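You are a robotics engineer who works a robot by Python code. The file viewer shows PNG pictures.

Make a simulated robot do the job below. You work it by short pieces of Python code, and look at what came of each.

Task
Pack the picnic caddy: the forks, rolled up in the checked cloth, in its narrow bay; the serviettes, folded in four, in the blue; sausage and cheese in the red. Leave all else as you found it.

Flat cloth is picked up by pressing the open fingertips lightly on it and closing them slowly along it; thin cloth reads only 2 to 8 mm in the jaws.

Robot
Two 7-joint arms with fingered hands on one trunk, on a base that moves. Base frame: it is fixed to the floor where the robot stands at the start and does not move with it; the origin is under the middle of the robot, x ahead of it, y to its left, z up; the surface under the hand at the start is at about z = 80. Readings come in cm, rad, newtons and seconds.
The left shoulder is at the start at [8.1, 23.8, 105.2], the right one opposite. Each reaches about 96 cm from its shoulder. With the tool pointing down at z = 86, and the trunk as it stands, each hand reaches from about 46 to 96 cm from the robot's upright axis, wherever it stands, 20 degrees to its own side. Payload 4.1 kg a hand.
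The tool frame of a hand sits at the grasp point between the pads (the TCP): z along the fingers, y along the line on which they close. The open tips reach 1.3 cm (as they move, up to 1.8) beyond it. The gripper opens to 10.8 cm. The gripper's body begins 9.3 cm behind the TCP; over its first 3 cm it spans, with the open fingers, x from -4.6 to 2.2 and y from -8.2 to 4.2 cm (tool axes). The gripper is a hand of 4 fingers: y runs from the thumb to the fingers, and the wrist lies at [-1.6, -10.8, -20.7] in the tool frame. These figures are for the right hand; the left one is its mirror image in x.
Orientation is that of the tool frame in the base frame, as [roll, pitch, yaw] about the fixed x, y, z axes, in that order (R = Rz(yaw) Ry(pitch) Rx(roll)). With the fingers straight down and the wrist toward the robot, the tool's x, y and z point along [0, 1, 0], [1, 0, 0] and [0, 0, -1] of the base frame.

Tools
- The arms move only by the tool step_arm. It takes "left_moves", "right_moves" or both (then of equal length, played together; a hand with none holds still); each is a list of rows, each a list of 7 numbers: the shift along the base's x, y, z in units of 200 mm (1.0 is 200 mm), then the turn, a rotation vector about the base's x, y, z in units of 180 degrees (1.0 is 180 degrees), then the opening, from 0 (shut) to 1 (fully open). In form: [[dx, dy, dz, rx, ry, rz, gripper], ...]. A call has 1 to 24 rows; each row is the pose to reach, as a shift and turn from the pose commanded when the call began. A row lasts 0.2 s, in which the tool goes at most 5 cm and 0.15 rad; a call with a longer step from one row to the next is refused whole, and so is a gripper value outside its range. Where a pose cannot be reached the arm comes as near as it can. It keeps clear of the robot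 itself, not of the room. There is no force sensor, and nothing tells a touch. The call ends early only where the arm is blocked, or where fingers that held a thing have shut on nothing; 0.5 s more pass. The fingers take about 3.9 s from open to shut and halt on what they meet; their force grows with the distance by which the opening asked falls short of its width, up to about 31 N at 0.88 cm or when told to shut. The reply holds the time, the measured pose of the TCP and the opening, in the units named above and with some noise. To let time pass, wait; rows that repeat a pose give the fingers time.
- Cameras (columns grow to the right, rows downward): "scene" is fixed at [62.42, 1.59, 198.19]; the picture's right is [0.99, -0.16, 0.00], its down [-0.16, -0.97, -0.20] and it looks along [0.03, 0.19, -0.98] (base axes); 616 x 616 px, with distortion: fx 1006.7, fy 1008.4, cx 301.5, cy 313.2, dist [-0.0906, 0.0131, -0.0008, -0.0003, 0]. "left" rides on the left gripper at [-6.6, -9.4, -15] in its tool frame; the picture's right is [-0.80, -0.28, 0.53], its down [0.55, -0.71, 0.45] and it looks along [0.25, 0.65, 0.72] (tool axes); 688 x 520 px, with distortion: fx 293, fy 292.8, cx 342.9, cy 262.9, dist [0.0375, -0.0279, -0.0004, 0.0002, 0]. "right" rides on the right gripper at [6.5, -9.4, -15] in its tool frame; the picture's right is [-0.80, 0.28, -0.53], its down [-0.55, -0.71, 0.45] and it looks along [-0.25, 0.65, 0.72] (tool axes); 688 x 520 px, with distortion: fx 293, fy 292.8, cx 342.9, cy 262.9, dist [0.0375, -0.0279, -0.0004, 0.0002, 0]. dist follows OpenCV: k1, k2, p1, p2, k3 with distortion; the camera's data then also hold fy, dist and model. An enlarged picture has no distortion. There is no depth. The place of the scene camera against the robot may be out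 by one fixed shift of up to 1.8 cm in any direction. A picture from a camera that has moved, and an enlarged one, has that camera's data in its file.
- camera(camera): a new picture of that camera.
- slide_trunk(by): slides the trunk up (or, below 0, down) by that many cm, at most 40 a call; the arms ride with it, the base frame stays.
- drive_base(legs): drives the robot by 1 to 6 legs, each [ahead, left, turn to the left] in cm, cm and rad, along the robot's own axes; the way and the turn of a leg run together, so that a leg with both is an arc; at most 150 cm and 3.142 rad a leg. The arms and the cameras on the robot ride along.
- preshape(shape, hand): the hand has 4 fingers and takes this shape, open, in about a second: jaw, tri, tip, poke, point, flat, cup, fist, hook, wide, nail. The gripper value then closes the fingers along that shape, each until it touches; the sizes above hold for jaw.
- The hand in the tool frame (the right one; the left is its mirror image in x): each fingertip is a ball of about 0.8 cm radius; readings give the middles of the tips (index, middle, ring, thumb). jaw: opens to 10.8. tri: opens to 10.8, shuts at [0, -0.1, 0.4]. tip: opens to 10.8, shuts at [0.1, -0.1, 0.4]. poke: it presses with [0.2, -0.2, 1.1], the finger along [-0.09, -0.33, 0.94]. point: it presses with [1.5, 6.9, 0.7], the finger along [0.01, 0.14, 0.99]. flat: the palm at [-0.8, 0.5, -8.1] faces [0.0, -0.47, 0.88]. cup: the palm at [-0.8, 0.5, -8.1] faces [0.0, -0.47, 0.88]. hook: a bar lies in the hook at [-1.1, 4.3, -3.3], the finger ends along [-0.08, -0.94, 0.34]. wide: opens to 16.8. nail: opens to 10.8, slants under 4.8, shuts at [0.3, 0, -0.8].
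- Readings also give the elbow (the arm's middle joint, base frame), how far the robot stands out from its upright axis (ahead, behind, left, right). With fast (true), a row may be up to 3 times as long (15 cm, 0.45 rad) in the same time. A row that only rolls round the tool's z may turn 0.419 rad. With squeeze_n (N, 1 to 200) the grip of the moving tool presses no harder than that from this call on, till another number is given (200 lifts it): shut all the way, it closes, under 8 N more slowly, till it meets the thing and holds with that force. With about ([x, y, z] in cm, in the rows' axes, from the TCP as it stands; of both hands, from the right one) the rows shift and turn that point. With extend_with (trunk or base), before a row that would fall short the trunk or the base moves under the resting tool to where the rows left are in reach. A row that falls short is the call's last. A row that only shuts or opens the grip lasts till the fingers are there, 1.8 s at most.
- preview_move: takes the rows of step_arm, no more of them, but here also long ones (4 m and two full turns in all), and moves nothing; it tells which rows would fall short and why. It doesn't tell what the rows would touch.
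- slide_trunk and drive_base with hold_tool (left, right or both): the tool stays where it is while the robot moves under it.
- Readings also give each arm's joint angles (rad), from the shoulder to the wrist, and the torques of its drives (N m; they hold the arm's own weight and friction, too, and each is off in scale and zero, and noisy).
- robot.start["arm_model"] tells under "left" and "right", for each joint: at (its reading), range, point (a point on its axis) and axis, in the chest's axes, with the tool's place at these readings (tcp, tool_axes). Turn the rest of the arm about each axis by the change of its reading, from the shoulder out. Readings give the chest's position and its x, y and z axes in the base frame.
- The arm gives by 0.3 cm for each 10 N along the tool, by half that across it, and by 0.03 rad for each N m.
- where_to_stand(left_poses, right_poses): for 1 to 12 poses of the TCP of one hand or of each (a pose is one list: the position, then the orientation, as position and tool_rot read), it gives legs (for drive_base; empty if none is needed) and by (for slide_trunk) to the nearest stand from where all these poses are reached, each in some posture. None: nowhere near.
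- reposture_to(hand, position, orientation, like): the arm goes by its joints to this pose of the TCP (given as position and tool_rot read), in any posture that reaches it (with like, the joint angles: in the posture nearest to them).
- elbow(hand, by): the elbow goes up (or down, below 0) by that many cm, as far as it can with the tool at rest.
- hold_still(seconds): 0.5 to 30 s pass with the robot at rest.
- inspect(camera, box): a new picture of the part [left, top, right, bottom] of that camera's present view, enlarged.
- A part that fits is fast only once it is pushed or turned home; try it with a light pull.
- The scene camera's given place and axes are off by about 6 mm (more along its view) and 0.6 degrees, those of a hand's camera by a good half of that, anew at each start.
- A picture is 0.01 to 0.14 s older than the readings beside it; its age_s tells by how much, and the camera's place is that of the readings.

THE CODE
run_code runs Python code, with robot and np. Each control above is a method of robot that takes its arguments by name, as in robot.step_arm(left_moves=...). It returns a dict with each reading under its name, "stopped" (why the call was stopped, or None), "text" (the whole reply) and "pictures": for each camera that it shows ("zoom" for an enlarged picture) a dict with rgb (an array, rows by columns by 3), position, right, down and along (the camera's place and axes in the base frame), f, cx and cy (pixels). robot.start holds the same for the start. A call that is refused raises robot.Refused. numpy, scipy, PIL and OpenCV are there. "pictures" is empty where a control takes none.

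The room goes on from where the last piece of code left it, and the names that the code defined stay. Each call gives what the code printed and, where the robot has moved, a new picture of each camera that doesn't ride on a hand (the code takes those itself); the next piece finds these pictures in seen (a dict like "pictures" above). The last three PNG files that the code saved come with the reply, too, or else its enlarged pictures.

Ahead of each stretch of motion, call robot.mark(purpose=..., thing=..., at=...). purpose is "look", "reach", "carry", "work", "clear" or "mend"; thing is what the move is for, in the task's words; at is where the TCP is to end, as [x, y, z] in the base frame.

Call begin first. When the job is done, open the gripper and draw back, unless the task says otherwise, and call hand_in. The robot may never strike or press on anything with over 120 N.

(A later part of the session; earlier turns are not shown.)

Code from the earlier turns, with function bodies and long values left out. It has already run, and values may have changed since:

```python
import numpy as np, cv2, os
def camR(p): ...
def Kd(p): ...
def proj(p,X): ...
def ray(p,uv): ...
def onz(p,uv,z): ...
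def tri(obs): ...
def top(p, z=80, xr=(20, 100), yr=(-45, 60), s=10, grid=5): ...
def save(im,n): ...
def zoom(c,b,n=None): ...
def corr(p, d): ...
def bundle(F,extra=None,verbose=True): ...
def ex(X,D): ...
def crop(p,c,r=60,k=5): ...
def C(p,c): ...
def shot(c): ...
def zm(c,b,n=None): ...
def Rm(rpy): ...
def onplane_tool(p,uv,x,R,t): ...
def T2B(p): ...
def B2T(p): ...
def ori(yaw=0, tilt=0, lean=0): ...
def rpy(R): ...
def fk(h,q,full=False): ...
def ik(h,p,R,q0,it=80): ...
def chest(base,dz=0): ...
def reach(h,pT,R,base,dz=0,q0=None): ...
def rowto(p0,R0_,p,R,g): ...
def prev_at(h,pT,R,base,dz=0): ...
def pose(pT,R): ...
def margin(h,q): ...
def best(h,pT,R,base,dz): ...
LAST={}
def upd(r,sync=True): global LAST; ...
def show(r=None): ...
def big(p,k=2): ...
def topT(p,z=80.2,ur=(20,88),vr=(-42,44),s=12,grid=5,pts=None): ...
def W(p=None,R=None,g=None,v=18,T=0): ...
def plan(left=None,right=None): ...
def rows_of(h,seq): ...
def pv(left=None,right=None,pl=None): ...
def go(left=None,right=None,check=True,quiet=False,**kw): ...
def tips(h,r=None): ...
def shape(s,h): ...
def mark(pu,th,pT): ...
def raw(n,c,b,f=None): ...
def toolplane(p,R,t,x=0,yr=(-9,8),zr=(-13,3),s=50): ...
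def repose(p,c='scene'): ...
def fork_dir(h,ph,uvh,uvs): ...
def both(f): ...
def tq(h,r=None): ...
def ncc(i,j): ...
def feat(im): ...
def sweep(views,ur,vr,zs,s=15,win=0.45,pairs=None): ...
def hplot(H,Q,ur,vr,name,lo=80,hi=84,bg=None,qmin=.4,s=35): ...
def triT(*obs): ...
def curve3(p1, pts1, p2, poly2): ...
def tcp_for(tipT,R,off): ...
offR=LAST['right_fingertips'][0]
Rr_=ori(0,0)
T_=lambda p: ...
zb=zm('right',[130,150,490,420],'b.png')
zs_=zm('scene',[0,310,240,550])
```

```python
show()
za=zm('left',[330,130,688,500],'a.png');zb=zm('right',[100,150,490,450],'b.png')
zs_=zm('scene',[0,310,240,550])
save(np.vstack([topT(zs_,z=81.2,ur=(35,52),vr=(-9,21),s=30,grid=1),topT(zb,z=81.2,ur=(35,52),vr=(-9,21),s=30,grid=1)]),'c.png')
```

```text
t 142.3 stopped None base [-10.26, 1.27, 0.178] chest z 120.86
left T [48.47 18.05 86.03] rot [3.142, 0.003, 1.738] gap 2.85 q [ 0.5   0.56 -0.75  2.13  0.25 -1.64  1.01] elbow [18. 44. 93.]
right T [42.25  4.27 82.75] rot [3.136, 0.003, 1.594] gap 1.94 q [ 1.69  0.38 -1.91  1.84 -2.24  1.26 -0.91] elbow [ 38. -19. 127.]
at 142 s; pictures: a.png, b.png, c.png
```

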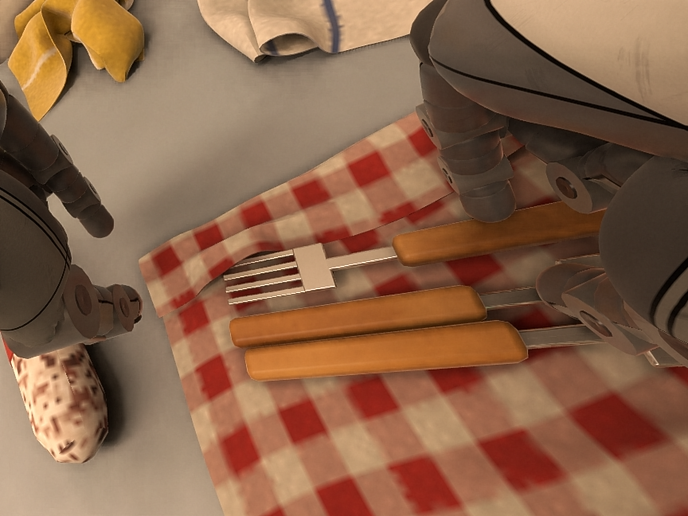

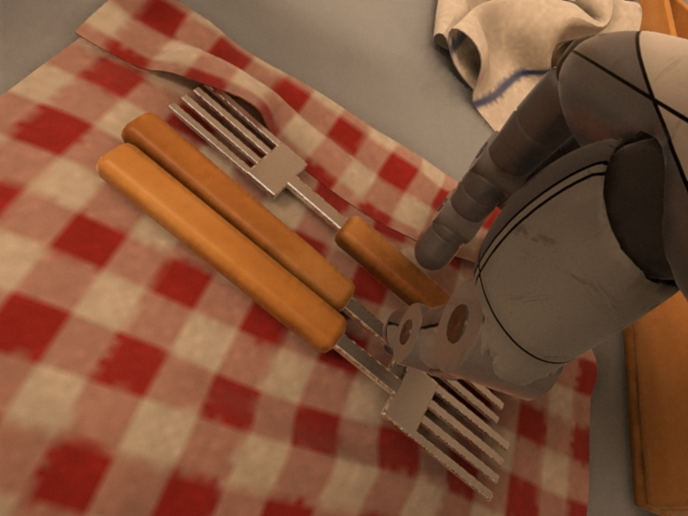

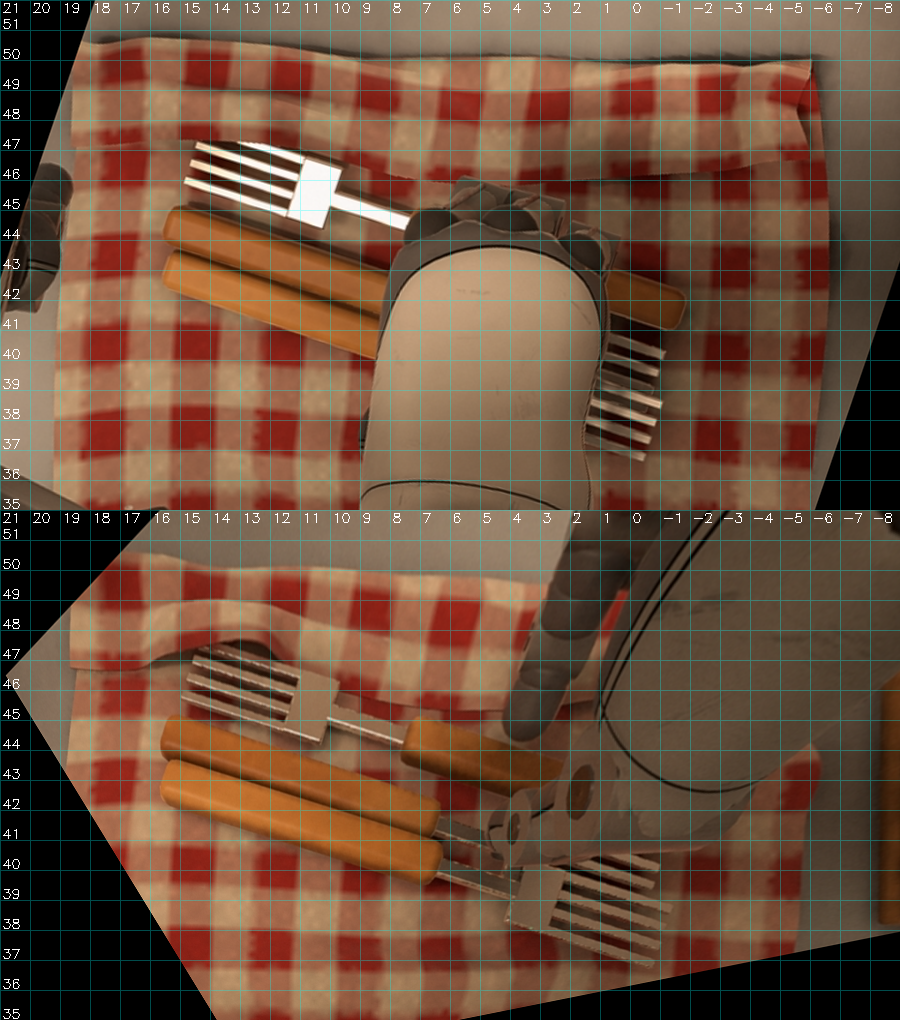

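```python
mark('mend','forks',[43.6,3.9,81.4])
r=go(left=[W([47,25,88],ori(-15,0),4.0,v=12)])
r=go(right=[W([42.6,4.2,83.6],ori(-12,0),2.2,v=4),W([43.65,3.9,83.2],ori(-17,0),v=4)])
zb=zm('right',[100,150,490,450],'b.png');za=zm('left',[380,130,688,400],'a.png')
print(tips('right')[[0,3]])
save(np.vstack([topT(za,z=81.2,ur=(35,52),vr=(-9,21),s=30,grid=1),topT(zb,z=81.2,ur=(35,52),vr=(-9,21),s=30,grid=1)]),'c.png')
```

```text
left N 5 t 143.9 T [46.92 25.04 88.03] err [-0.08  0.04  0.03] rerr [-0.1  0.1 -0.1] gap 3.86 q [ 0.42  0.81 -0.61  2.24  0.52 -1.43  0.75]
right N 4 t 145.1 T [43.64  4.   83.23] err [-0.01  0.1   0.03] rerr [ 0.  -0.2 -0. ] gap 2.15 q [ 1.68  0.37 -1.89  1.77 -2.17  1.31 -0.87]
[[45.4   3.49 82.84]
 [41.81  4.49 82.88]]
at 145 s; pictures: scene, b.png, a.png, c.png
```

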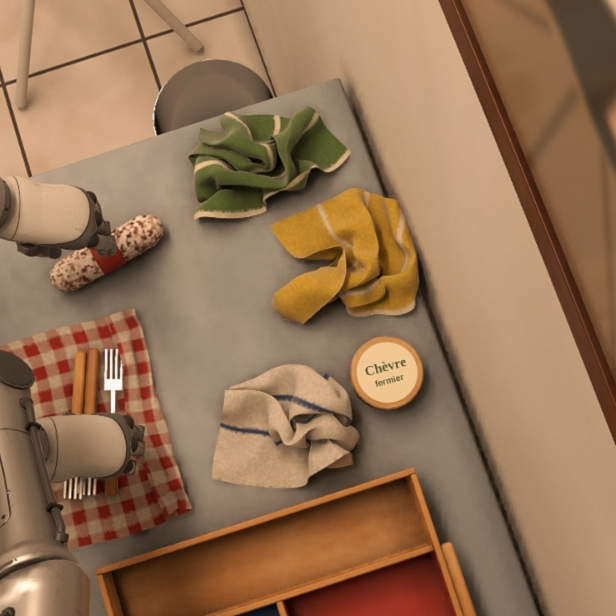

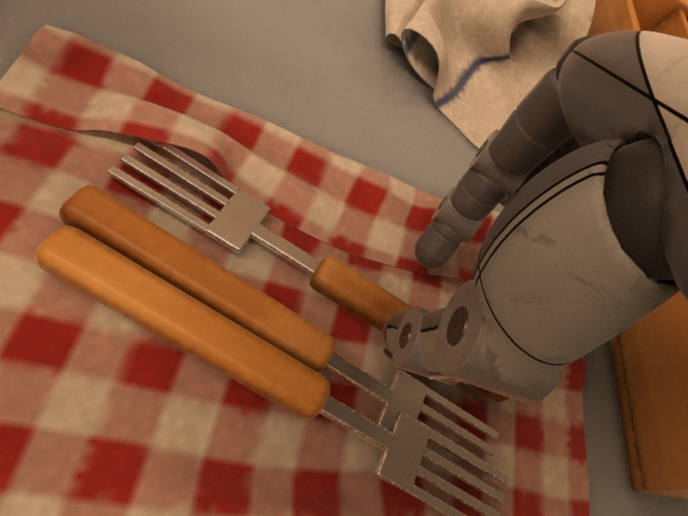

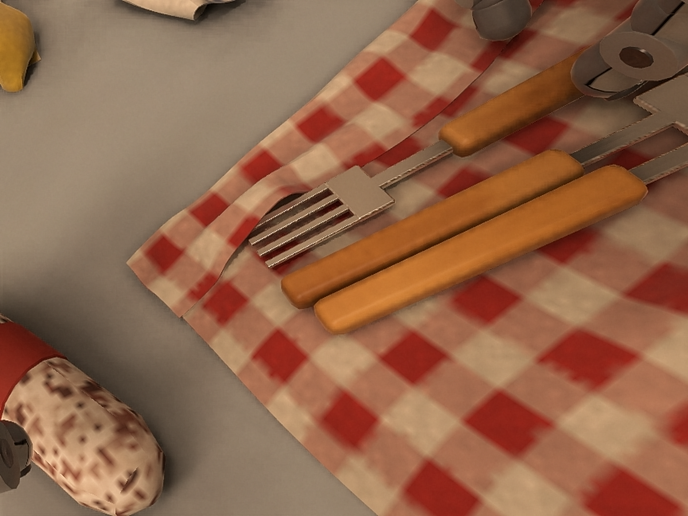

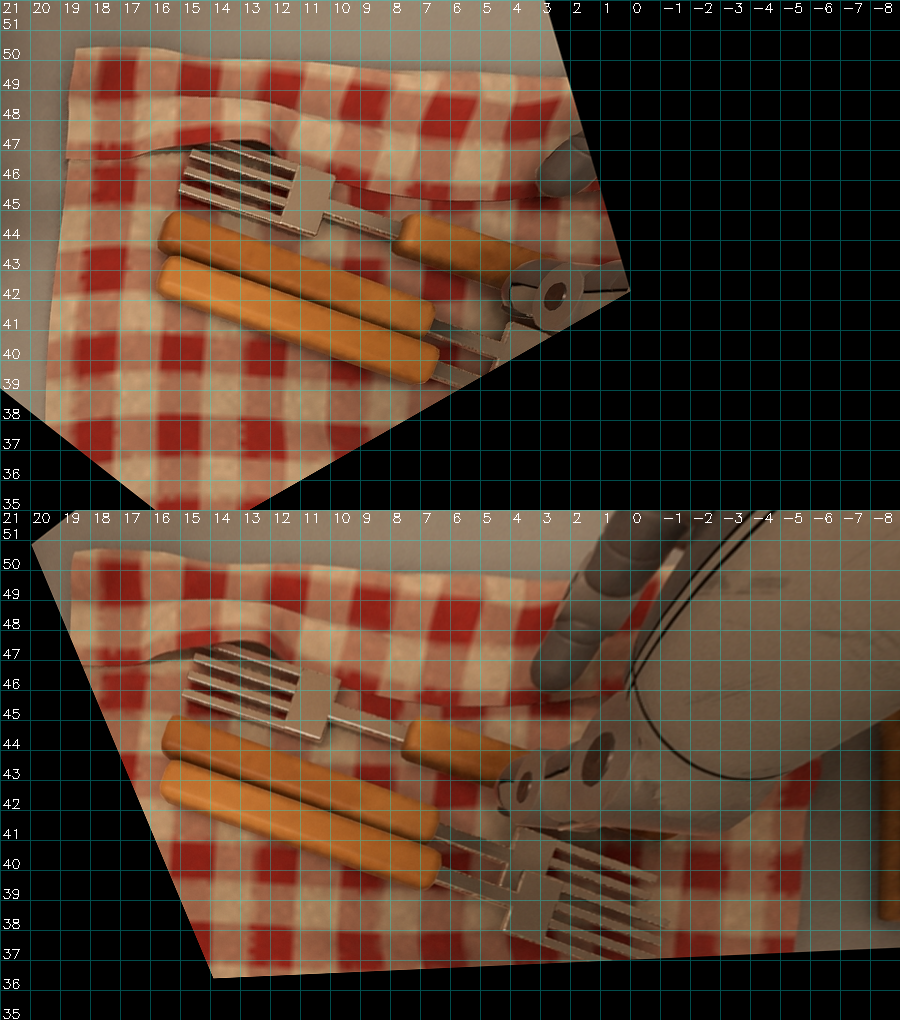

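```python
Rr_=ori(-8,-3)
r=go(right=[W(tcp_for([40.0,5.3,82.8],Rr_,[0.05,3.5,0.4]),Rr_,5.5,v=6)])
print(tips('right')[[0,3]],r['right_fingertips'])
zb=zm('right',[150,150,490,400],'b.png');za=zm('left',[430,150,688,350],'a.png')
save(np.vstack([topT(za,z=81.1,ur=(35,50),vr=(-5,17),s=35,grid=1),topT(zb,z=81.1,ur=(35,50),vr=(-5,17),s=35,grid=1)]),'c.png')
```

```text
right N 8 t 147.2 T [36.47  5.81 83.42] err [-0.08  0.07  0.04] rerr [ 0.2 -0.1 -0.2] gap 5.24 q [ 1.7   0.33 -1.87  1.94 -2.2   1.32 -0.83]
[[39.87  5.29 82.77]
 [32.96  6.03 83.31]] [[-0.03, 3.46, 0.48], [-1.01, -0.36, -5.11], [-2.67, -0.76, -6.02], [-0.28, -3.5, 0.29]]
at 147 s; pictures: scene, b.png, a.png, c.png
```

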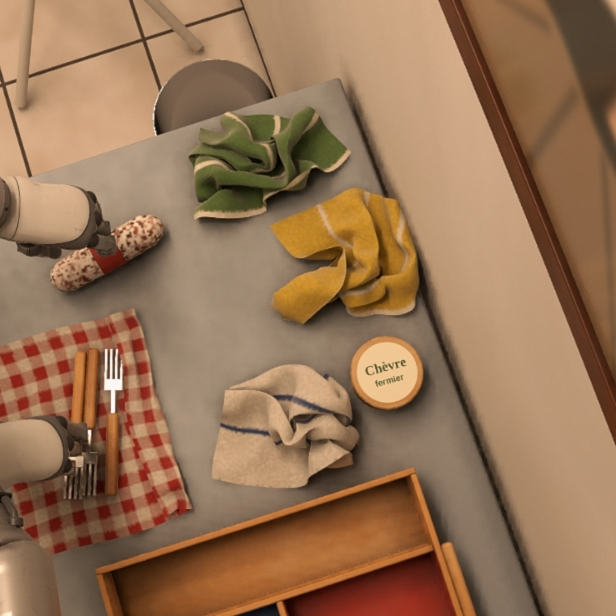

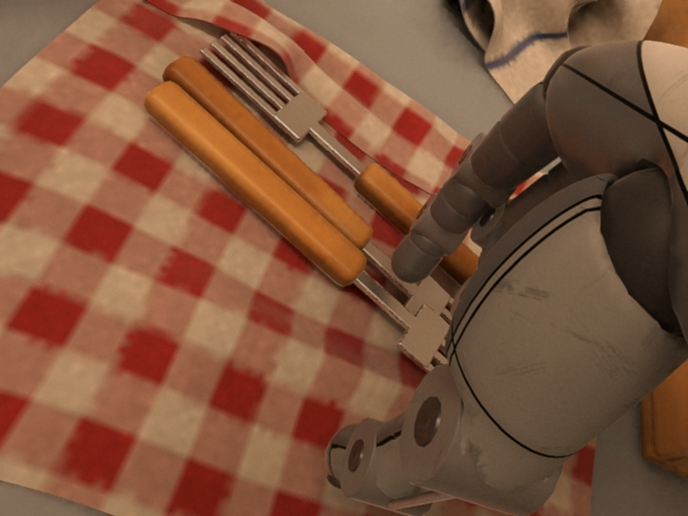

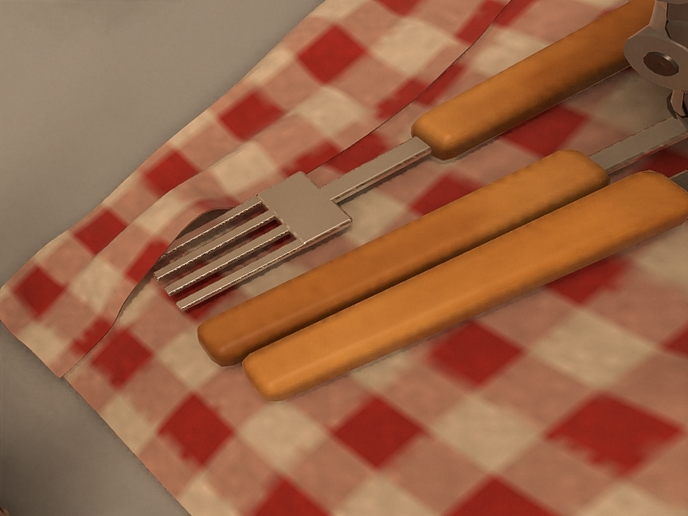

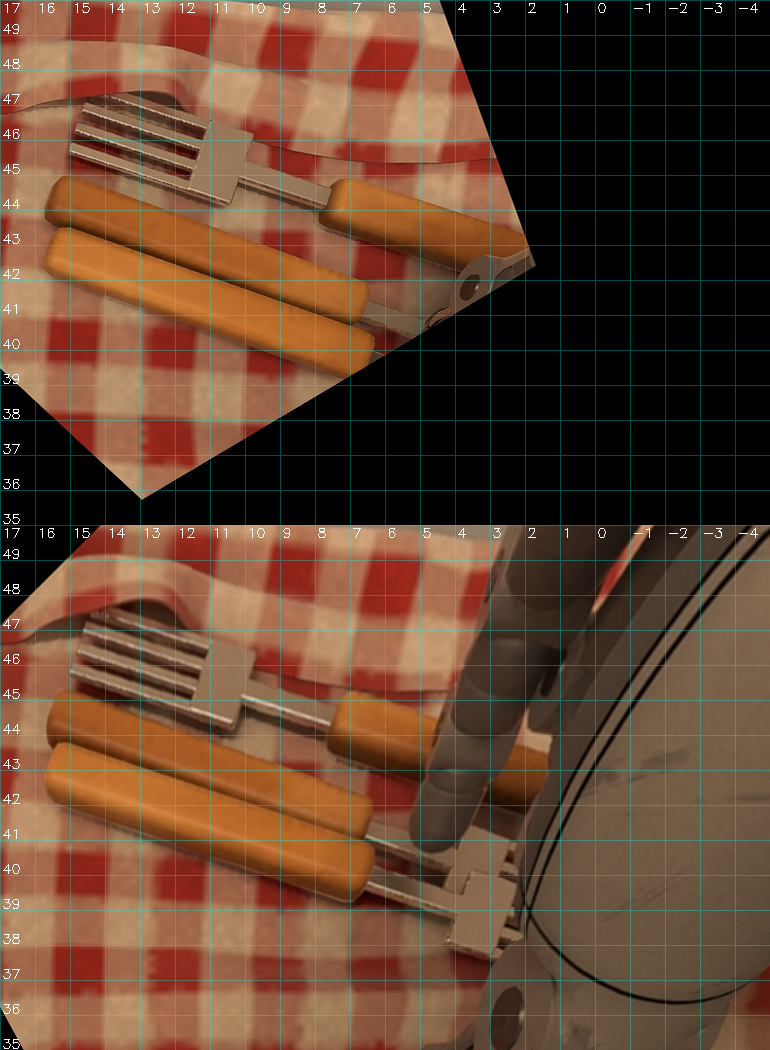

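```python
offR=LAST['right_fingertips'][0];T_=lambda p:tcp_for(p,Rr_,offR)
r=go(right=[W(T_([40.05,5.15,81.62]),v=2.5),W(T_([40.9,4.9,81.3]),v=1.5),W(T_([42.9,4.55,81.15]),v=2)])
print(tips('right')[[0,3]])
zb=zm('right',[150,150,490,400],'b.png');zs_=zm('scene',[0,310,240,550],'a.png')
save(np.vstack([topT(zs_,z=81.1,ur=(35,52),vr=(-9,21),s=30,grid=1),topT(zb,z=81.1,ur=(35,52),vr=(-9,21),s=30,grid=1)]),'c.png')
```

```text
right N 12 t 150.0 T [39.48  5.15 81.82] err [-0.03  0.1   0.01] rerr [ 0.2 -0.1 -0.3] gap 5.24 q [ 1.67  0.36 -1.9   1.86 -2.22  1.26 -0.9 ]
[[42.91  4.65 81.19]
 [35.88  5.37 81.68]]
at 150 s; pictures: scene, b.png, a.png, c.png
```

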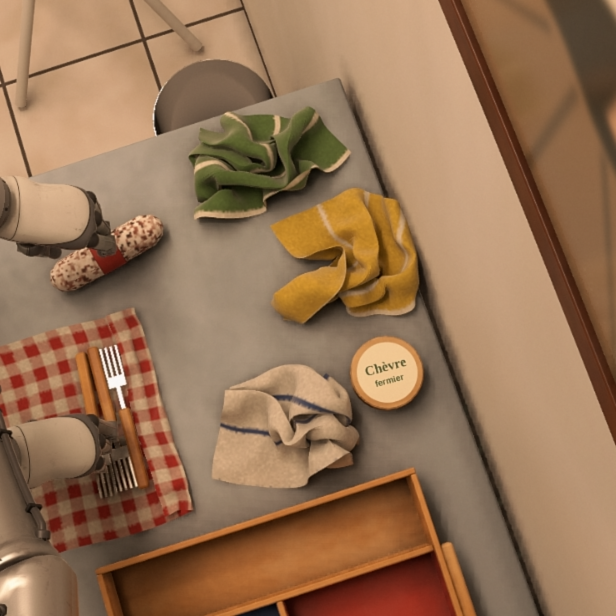

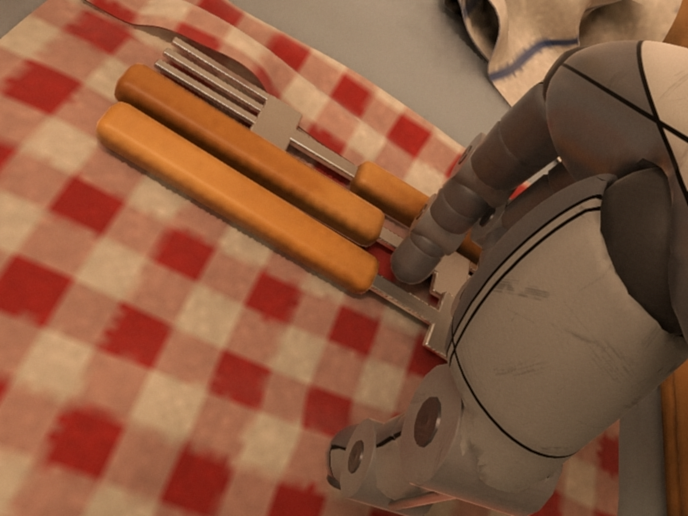

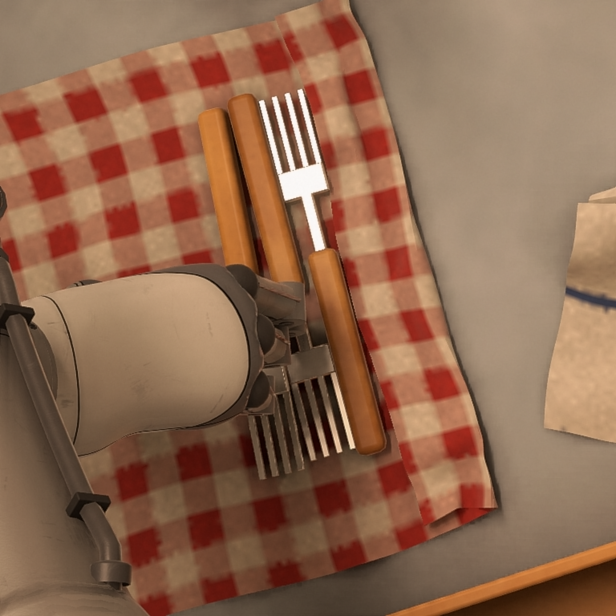

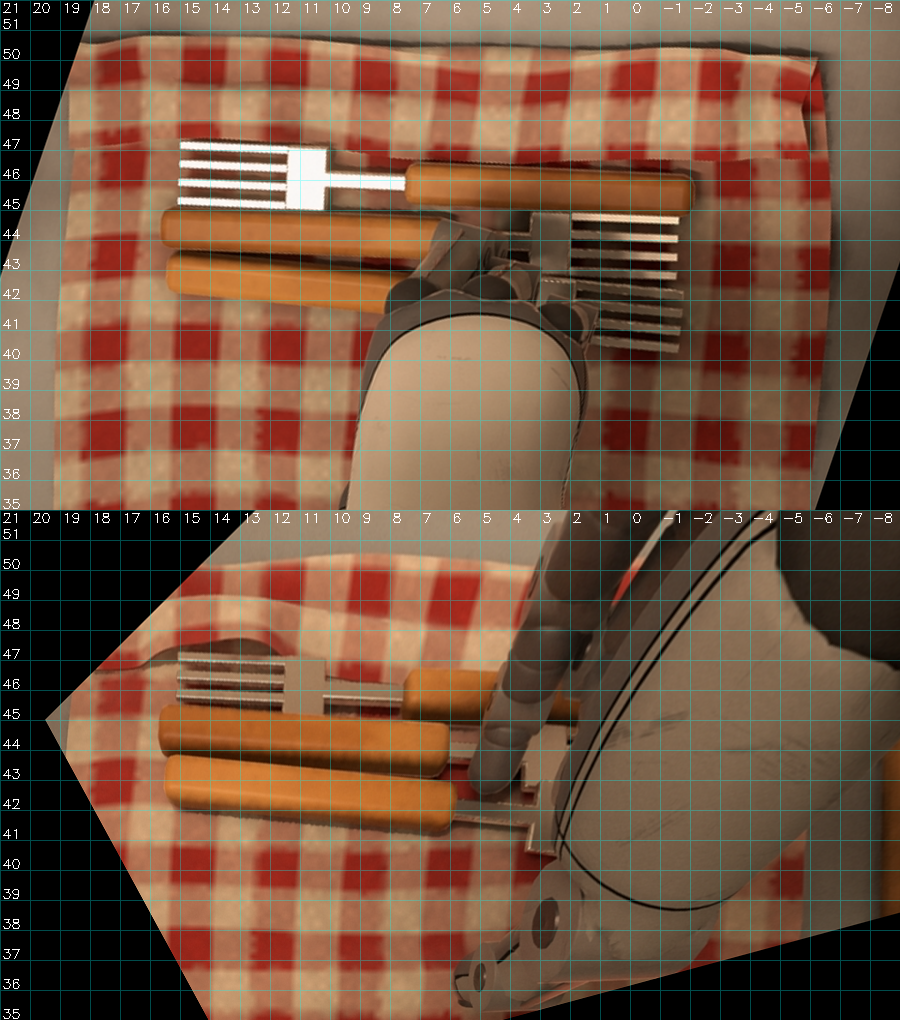

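```python
r=go(right=[W(T_([40.6,4.9,81.15]),v=2.5)],quiet=True)
r=go(right=[W(T_([40.9,5.0,83.0]),v=5),W([40.6,8.0,83.3],ori(-12,0),2.2,v=6)])
zb=zm('right',[150,150,490,400],'b.png');za=zm('left',[430,150,688,400],'a.png')
save(np.vstack([topT(za,z=81.1,ur=(35,50),vr=(-5,17),s=35,grid=1),topT(zb,z=81.1,ur=(35,50),vr=(-5,17),s=35,grid=1)]),'c.png')
```

```text
right N 10 t 154.1 T [40.58  8.09 83.3 ] err [-0.02  0.09  0.  ] rerr [-0.2  0.   0. ] gap 2.32 q [ 1.71  0.28 -1.87  1.78 -2.16  1.33 -0.87]
at 154 s; pictures: scene, b.png, a.png, c.png
```

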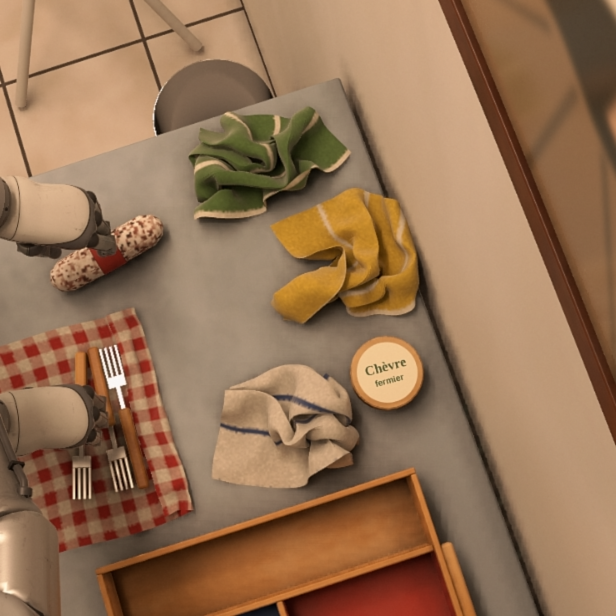

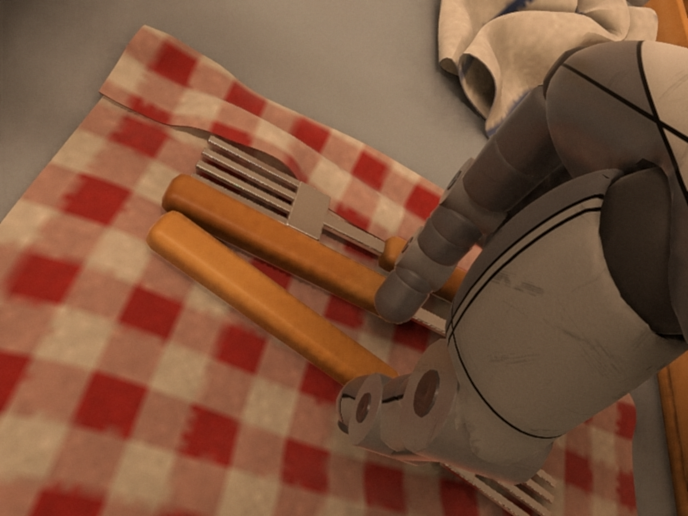

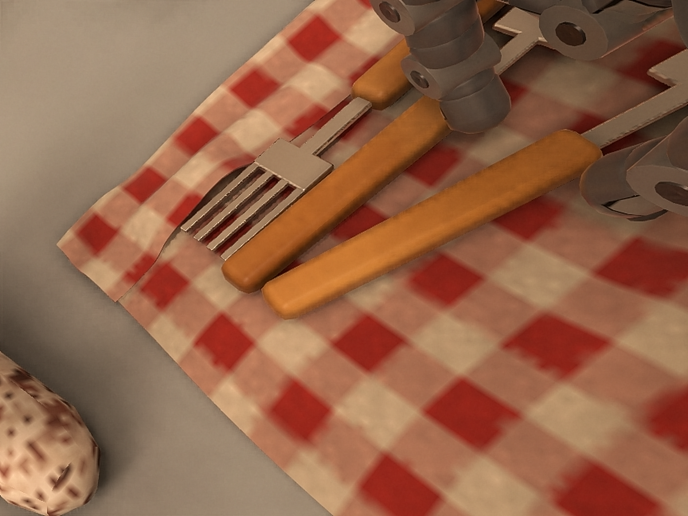

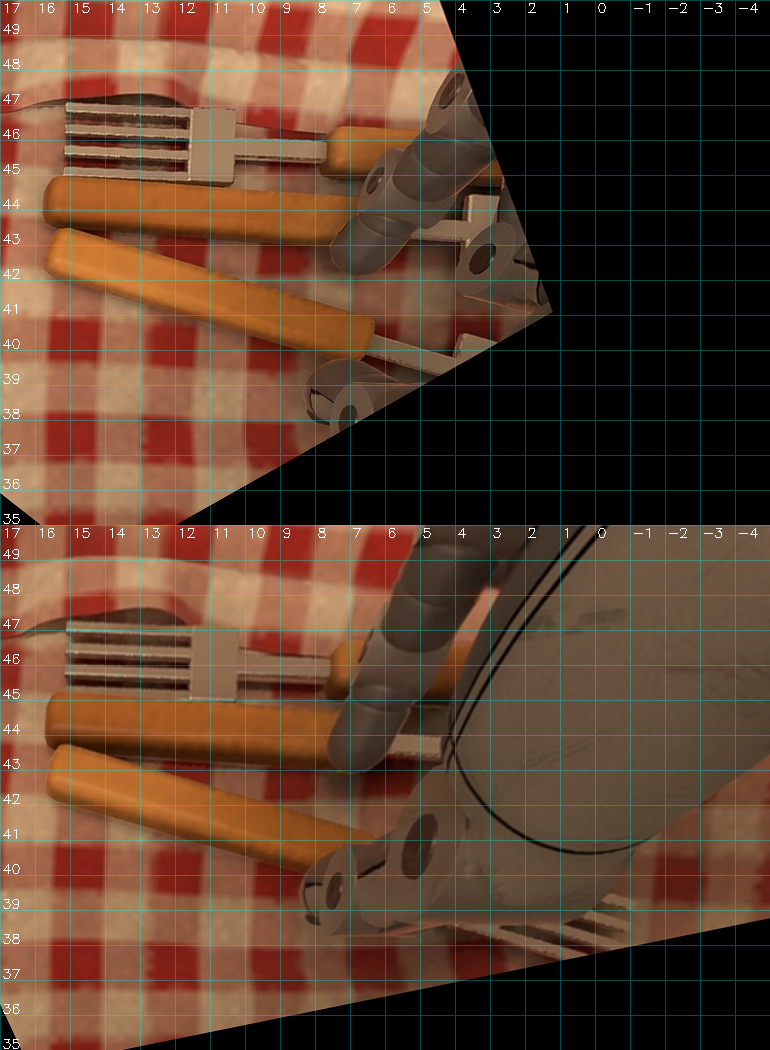

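```python
r=go(right=[W([40.5,7.7,82.4],ori(-15,0),2.1,v=4),W([40.5,7.7,81.37],v=2.5)])
r=go(right=[W([40.6,7.7,81.37],g=0,T=1.0)],squeeze_n=12);print(r['right_fingertips'])
r=go(right=[W([41,7.7,83.8],v=4),W([44.85,7.5,83.8],ori(-2.3,0),v=5),W([44.85,7.5,83.0],v=2)])
zb=zm('right',[150,150,490,400],'b.png');za=zm('left',[430,150,688,400],'a.png');zs_=zm('scene',[0,310,240,550])
save(np.vstack([topT(zs_,z=82.0,ur=(38,52),vr=(-9,21),s=30,grid=1),topT(za,z=82.5,ur=(38,52),vr=(-9,21),s=30,grid=1),topT(zb,z=82.5,ur=(38,52),vr=(-9,21),s=30,grid=1)]),'c.png')
```

```text
right N 5 t 155.5 T [40.46  7.78 81.4 ] err [-0.04  0.08  0.03] rerr [-0.1  0.1 -0.1] gap 2.24 q [ 1.67  0.26 -1.88  1.75 -2.17  1.34 -0.82]
right N 6 t 157.7 T [40.52  7.77 81.4 ] err [-0.08  0.07  0.03] rerr [-0.1  0.1 -0.1] gap 1.61 q [ 1.67  0.26 -1.88  1.75 -2.17  1.34 -0.82]
[[0.01, 1.08, 0.35], [-0.95, -0.17, -6.32], [-2.72, -0.38, -7.07], [-0.04, -1.32, 0.25]]
right N 10 t 160.2 T [44.78  7.58 83.01] err [-0.07  0.08  0.01] rerr [-0.2 -0.1  0.1] gap 1.6 q [ 1.71  0.35 -1.9   1.73 -2.22  1.15 -1.06]
at 160 s; pictures: scene, b.png, a.png, c.png
```

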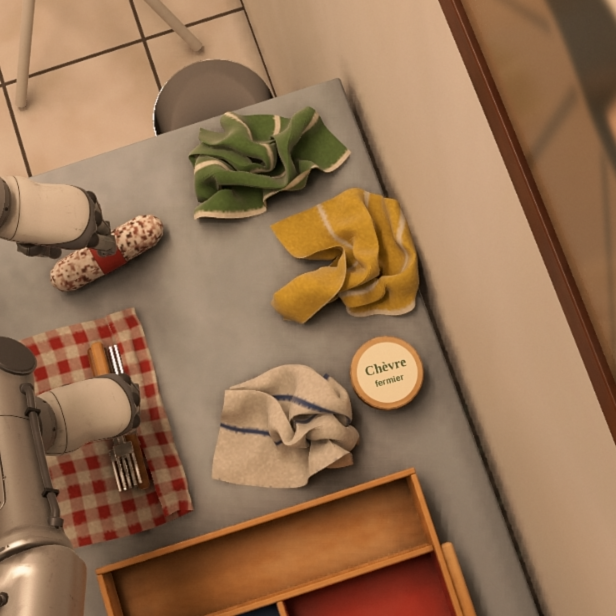

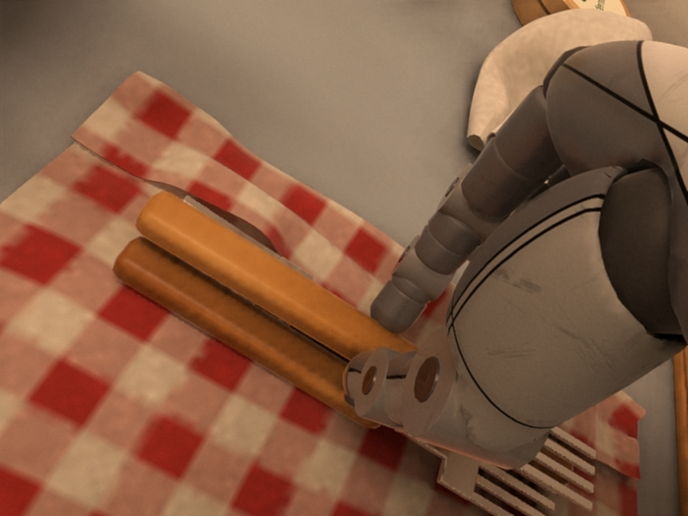

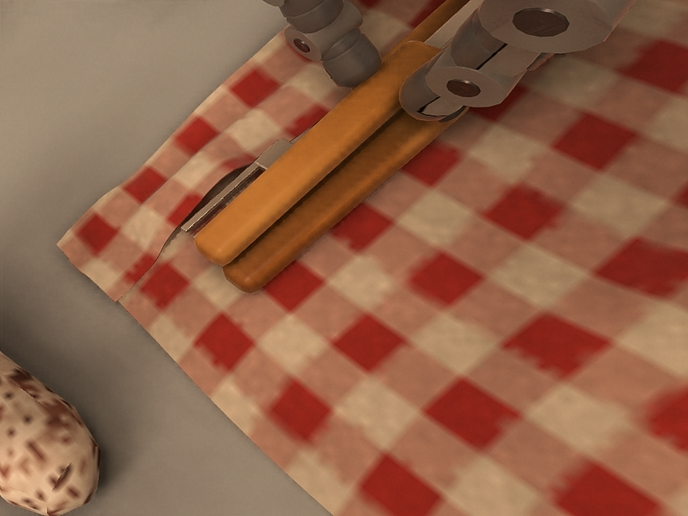

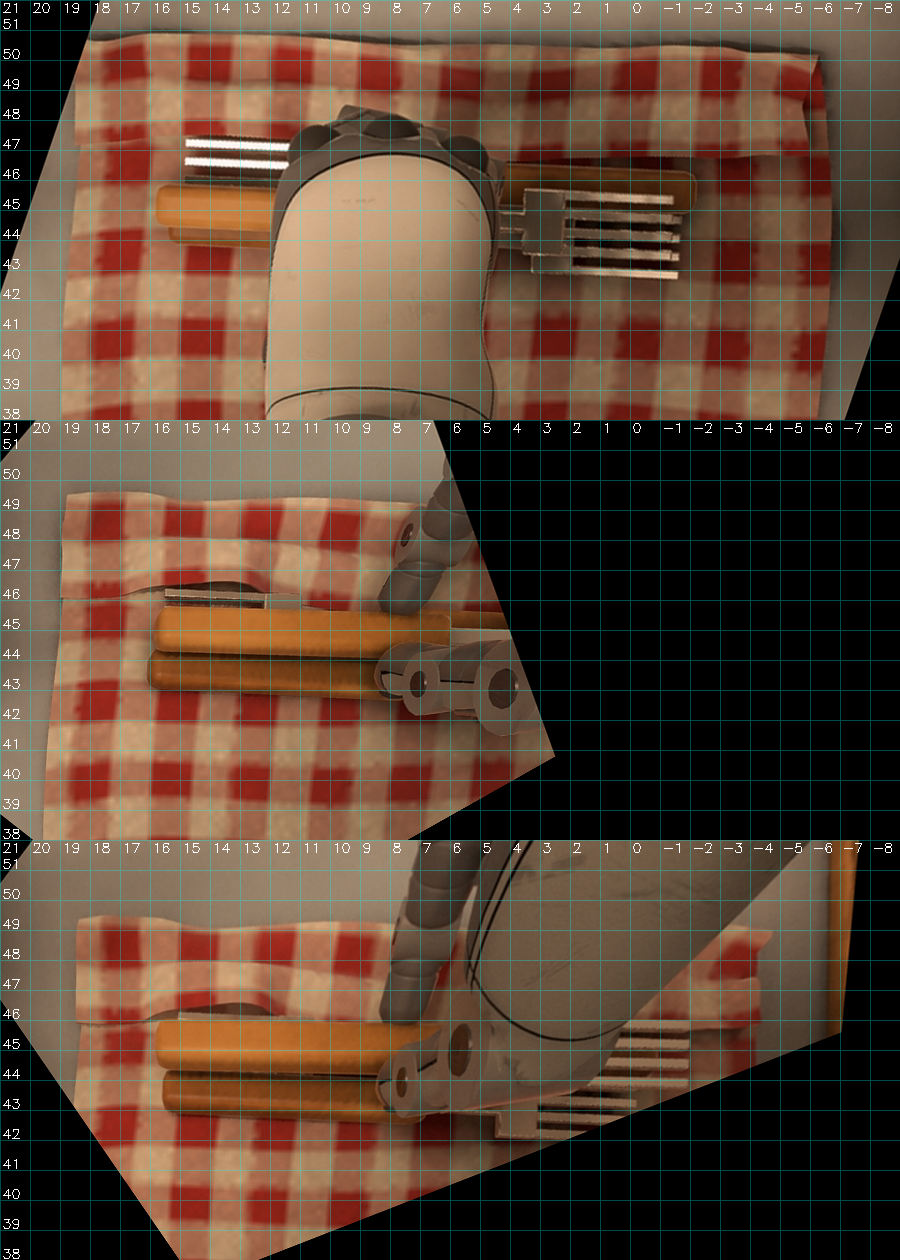

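```python
r=go(right=[W([44.65,7.4,82.68],v=1.5)])
r=go(right=[W(g=2.3,T=.8)],quiet=True)
mark('reach','checked cloth',[49.6,17.1,84])
r=go(right=[W([44.7,7,85],v=6),W([48.5,-3,86],ori(0,0),3,v=12),W([49.4,-3.9,84],v=8)],left=[W(),W([49,20,86],ori(0,0),3,v=12),W([49.6,17.1,84],v=8)])
za=zm('left',[270,150,688,465],'a.png');zb=zm('right',[10,150,430,465],'b.png');zs_=zm('scene',[0,300,250,550])
save(np.vstack([topT(zs_,z=81.2,ur=(38,53),vr=(-9,21),s=30,grid=1),topT(za,z=80.7,ur=(38,53),vr=(-9,21),s=30,grid=1),topT(zb,z=80.7,ur=(38,53),vr=(-9,21),s=30,grid=1)]),'c.png')
```

```text
right N 3 t 161.5 T [44.63  7.46 82.69] err [-0.02  0.06  0.01] rerr [-0.2 -0.1  0.1] gap 1.56 q [ 1.7   0.35 -1.9   1.74 -2.23  1.16 -1.06]
left N 10 t 166.2 T [49.57 17.09 84.01] err [-0.03 -0.01  0.01] rerr [ 0.3 -0.   0. ] gap 2.89 q [ 0.51  0.54 -0.79  2.05  0.21 -1.59  1.02]
right N 10 t 166.2 T [49.32 -3.86 83.99] err [-0.08  0.04 -0.01] rerr [-0.2  0.  -0.1] gap 2.72 q [ 1.71  0.62 -1.99  1.81 -2.31  0.97 -1.18]
at 167 s; pictures: scene, a.png, b.png, c.png
```

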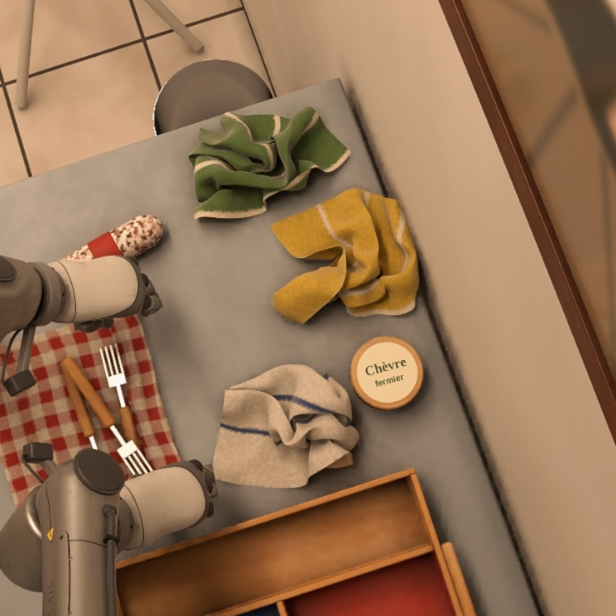

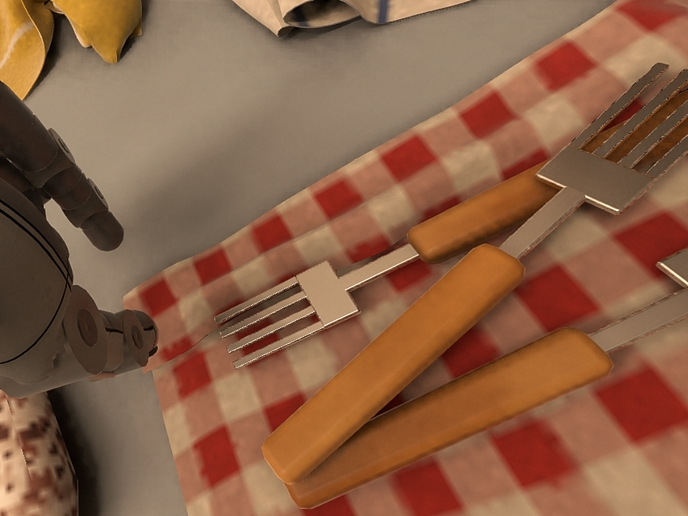

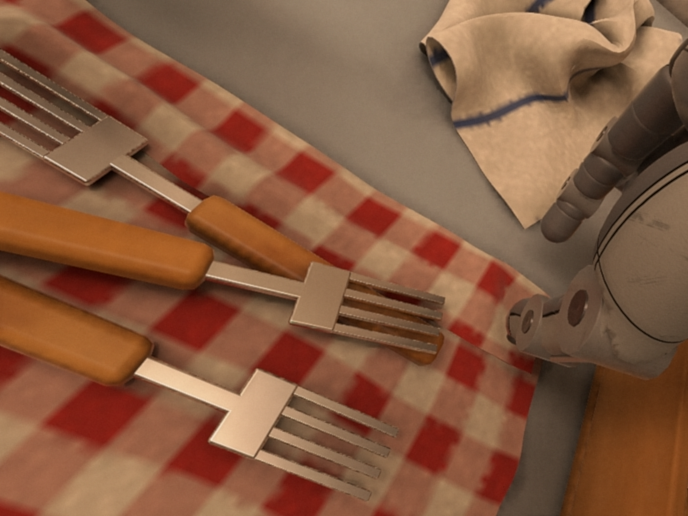

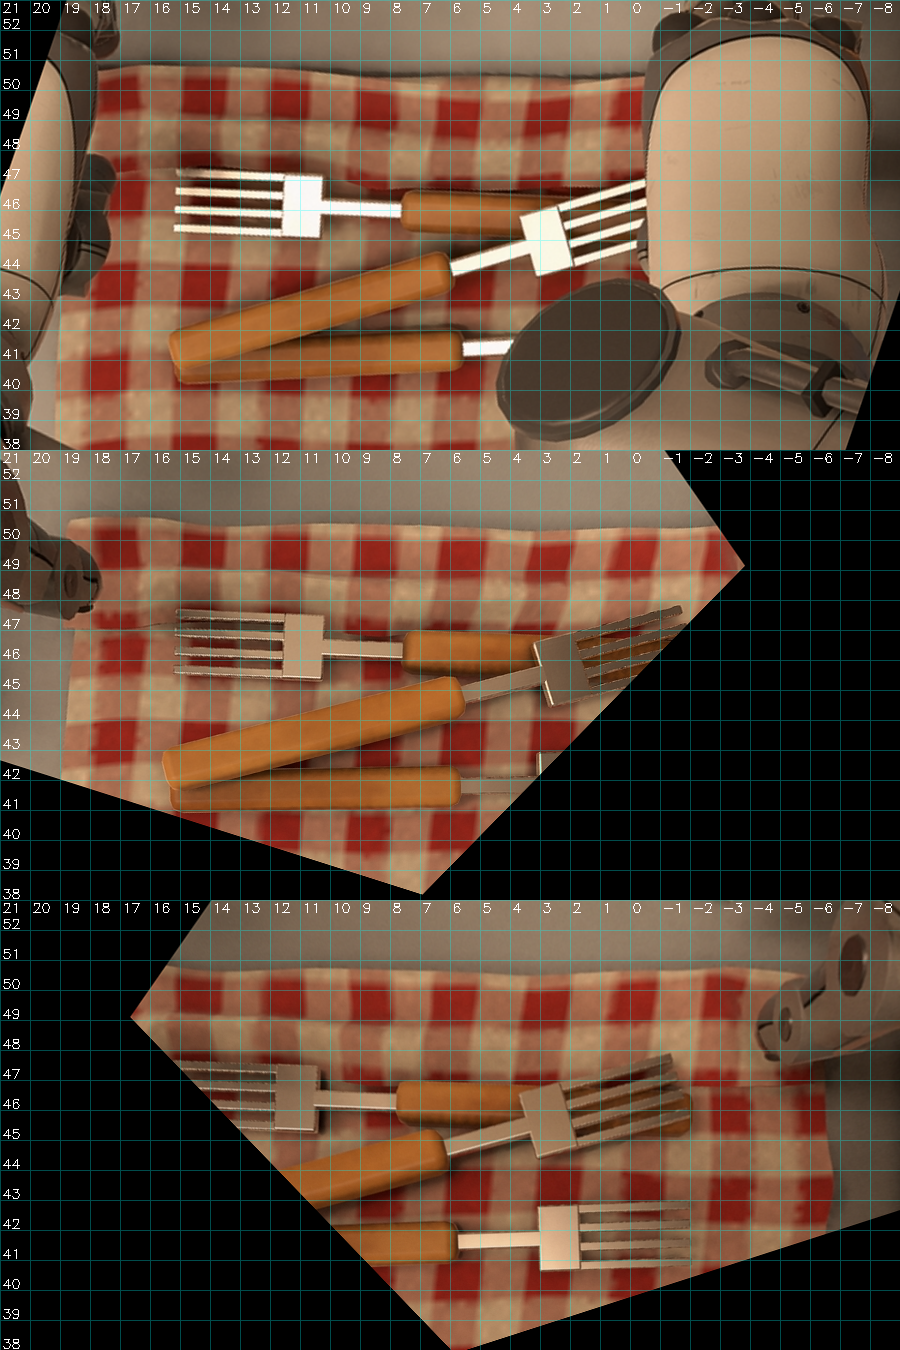

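```python
mark('work','checked cloth',[50.9,17.2,81.15])
r=go(left=[W([49.75,17.2,81.17],v=3)],right=[W([49.4,-3.9,81.17],v=3)])
r=go(left=[W([50.7,17.2,81.13],g=0.3,T=2.4),W(g=0,T=0.5)],right=[W([50.3,-3.9,81.1],g=0.3,T=2.4),W(g=0,T=0.5)],squeeze_n=200)
za=zm('left',[270,170,600,420],'a.png');zb=zm('right',[100,170,430,420],'b.png');zs_=zm('scene',[0,300,250,550],'c.png')
```

```text
left N 6 t 168.7 T [49.66 17.18 81.29] err [-0.09 -0.02  0.12] rerr [ 0.2 -0.   0. ] gap 2.91 q [ 0.48  0.53 -0.81  2.    0.18 -1.52  1.02]
right N 6 t 168.7 T [49.35 -3.87 81.34] err [-0.05  0.03  0.17] rerr [-0.2  0.  -0.1] gap 2.79 q [ 1.65  0.59 -2.    1.78 -2.36  0.97 -1.16]
left N 16 t 173.1 T [50.64 17.25 81.23] err [-0.06  0.05  0.1 ] rerr [ 0.2 -0.   0. ] gap 0.15 q [ 0.49  0.53 -0.8   1.97  0.19 -1.5   1.01]
right N 16 t 173.1 T [50.22 -3.83 81.23] err [-0.08  0.07  0.13] rerr [-0.2 -0.1 -0.1] gap 0.04 q [ 1.65  0.59 -2.    1.75 -2.35  0.95 -1.18]
at 174 s; pictures: scene, a.png, b.png, c.png
```

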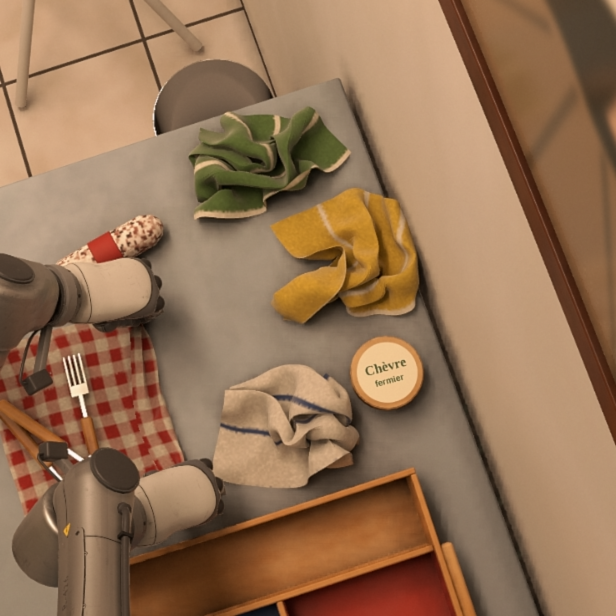

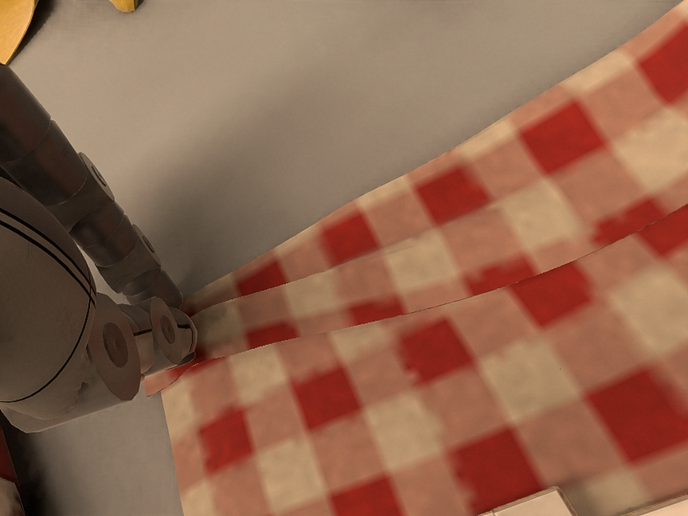

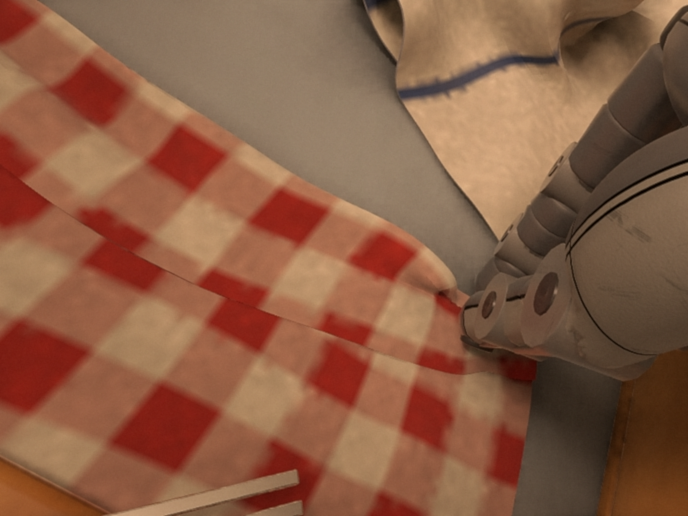

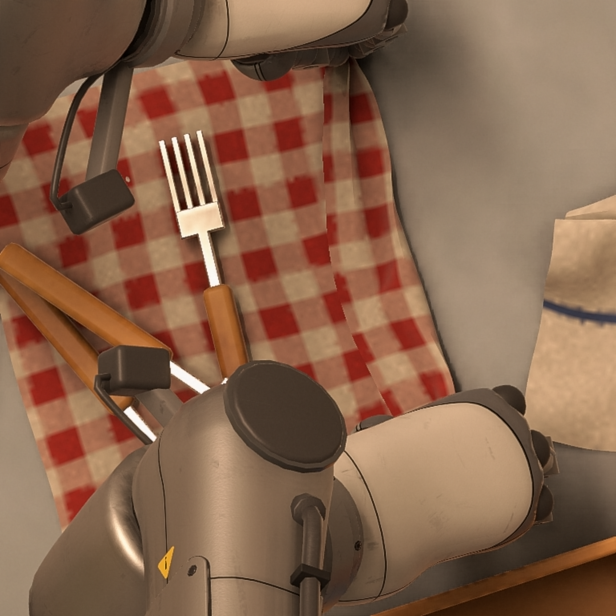

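```python
r1=robot.camera(camera='scene');s_a=C(r1['pictures']['scene'],'scene');a=shot('left');b=shot('right')
print(r1.get('time'))
save(topT(s_a,z=80.9,ur=(20,56),vr=(-12,24),s=25),'a.png')
save(np.hstack([a['rgb'],b['rgb']]),'b.png')
```

```text
None
at 177 s; pictures: a.png, b.png
```

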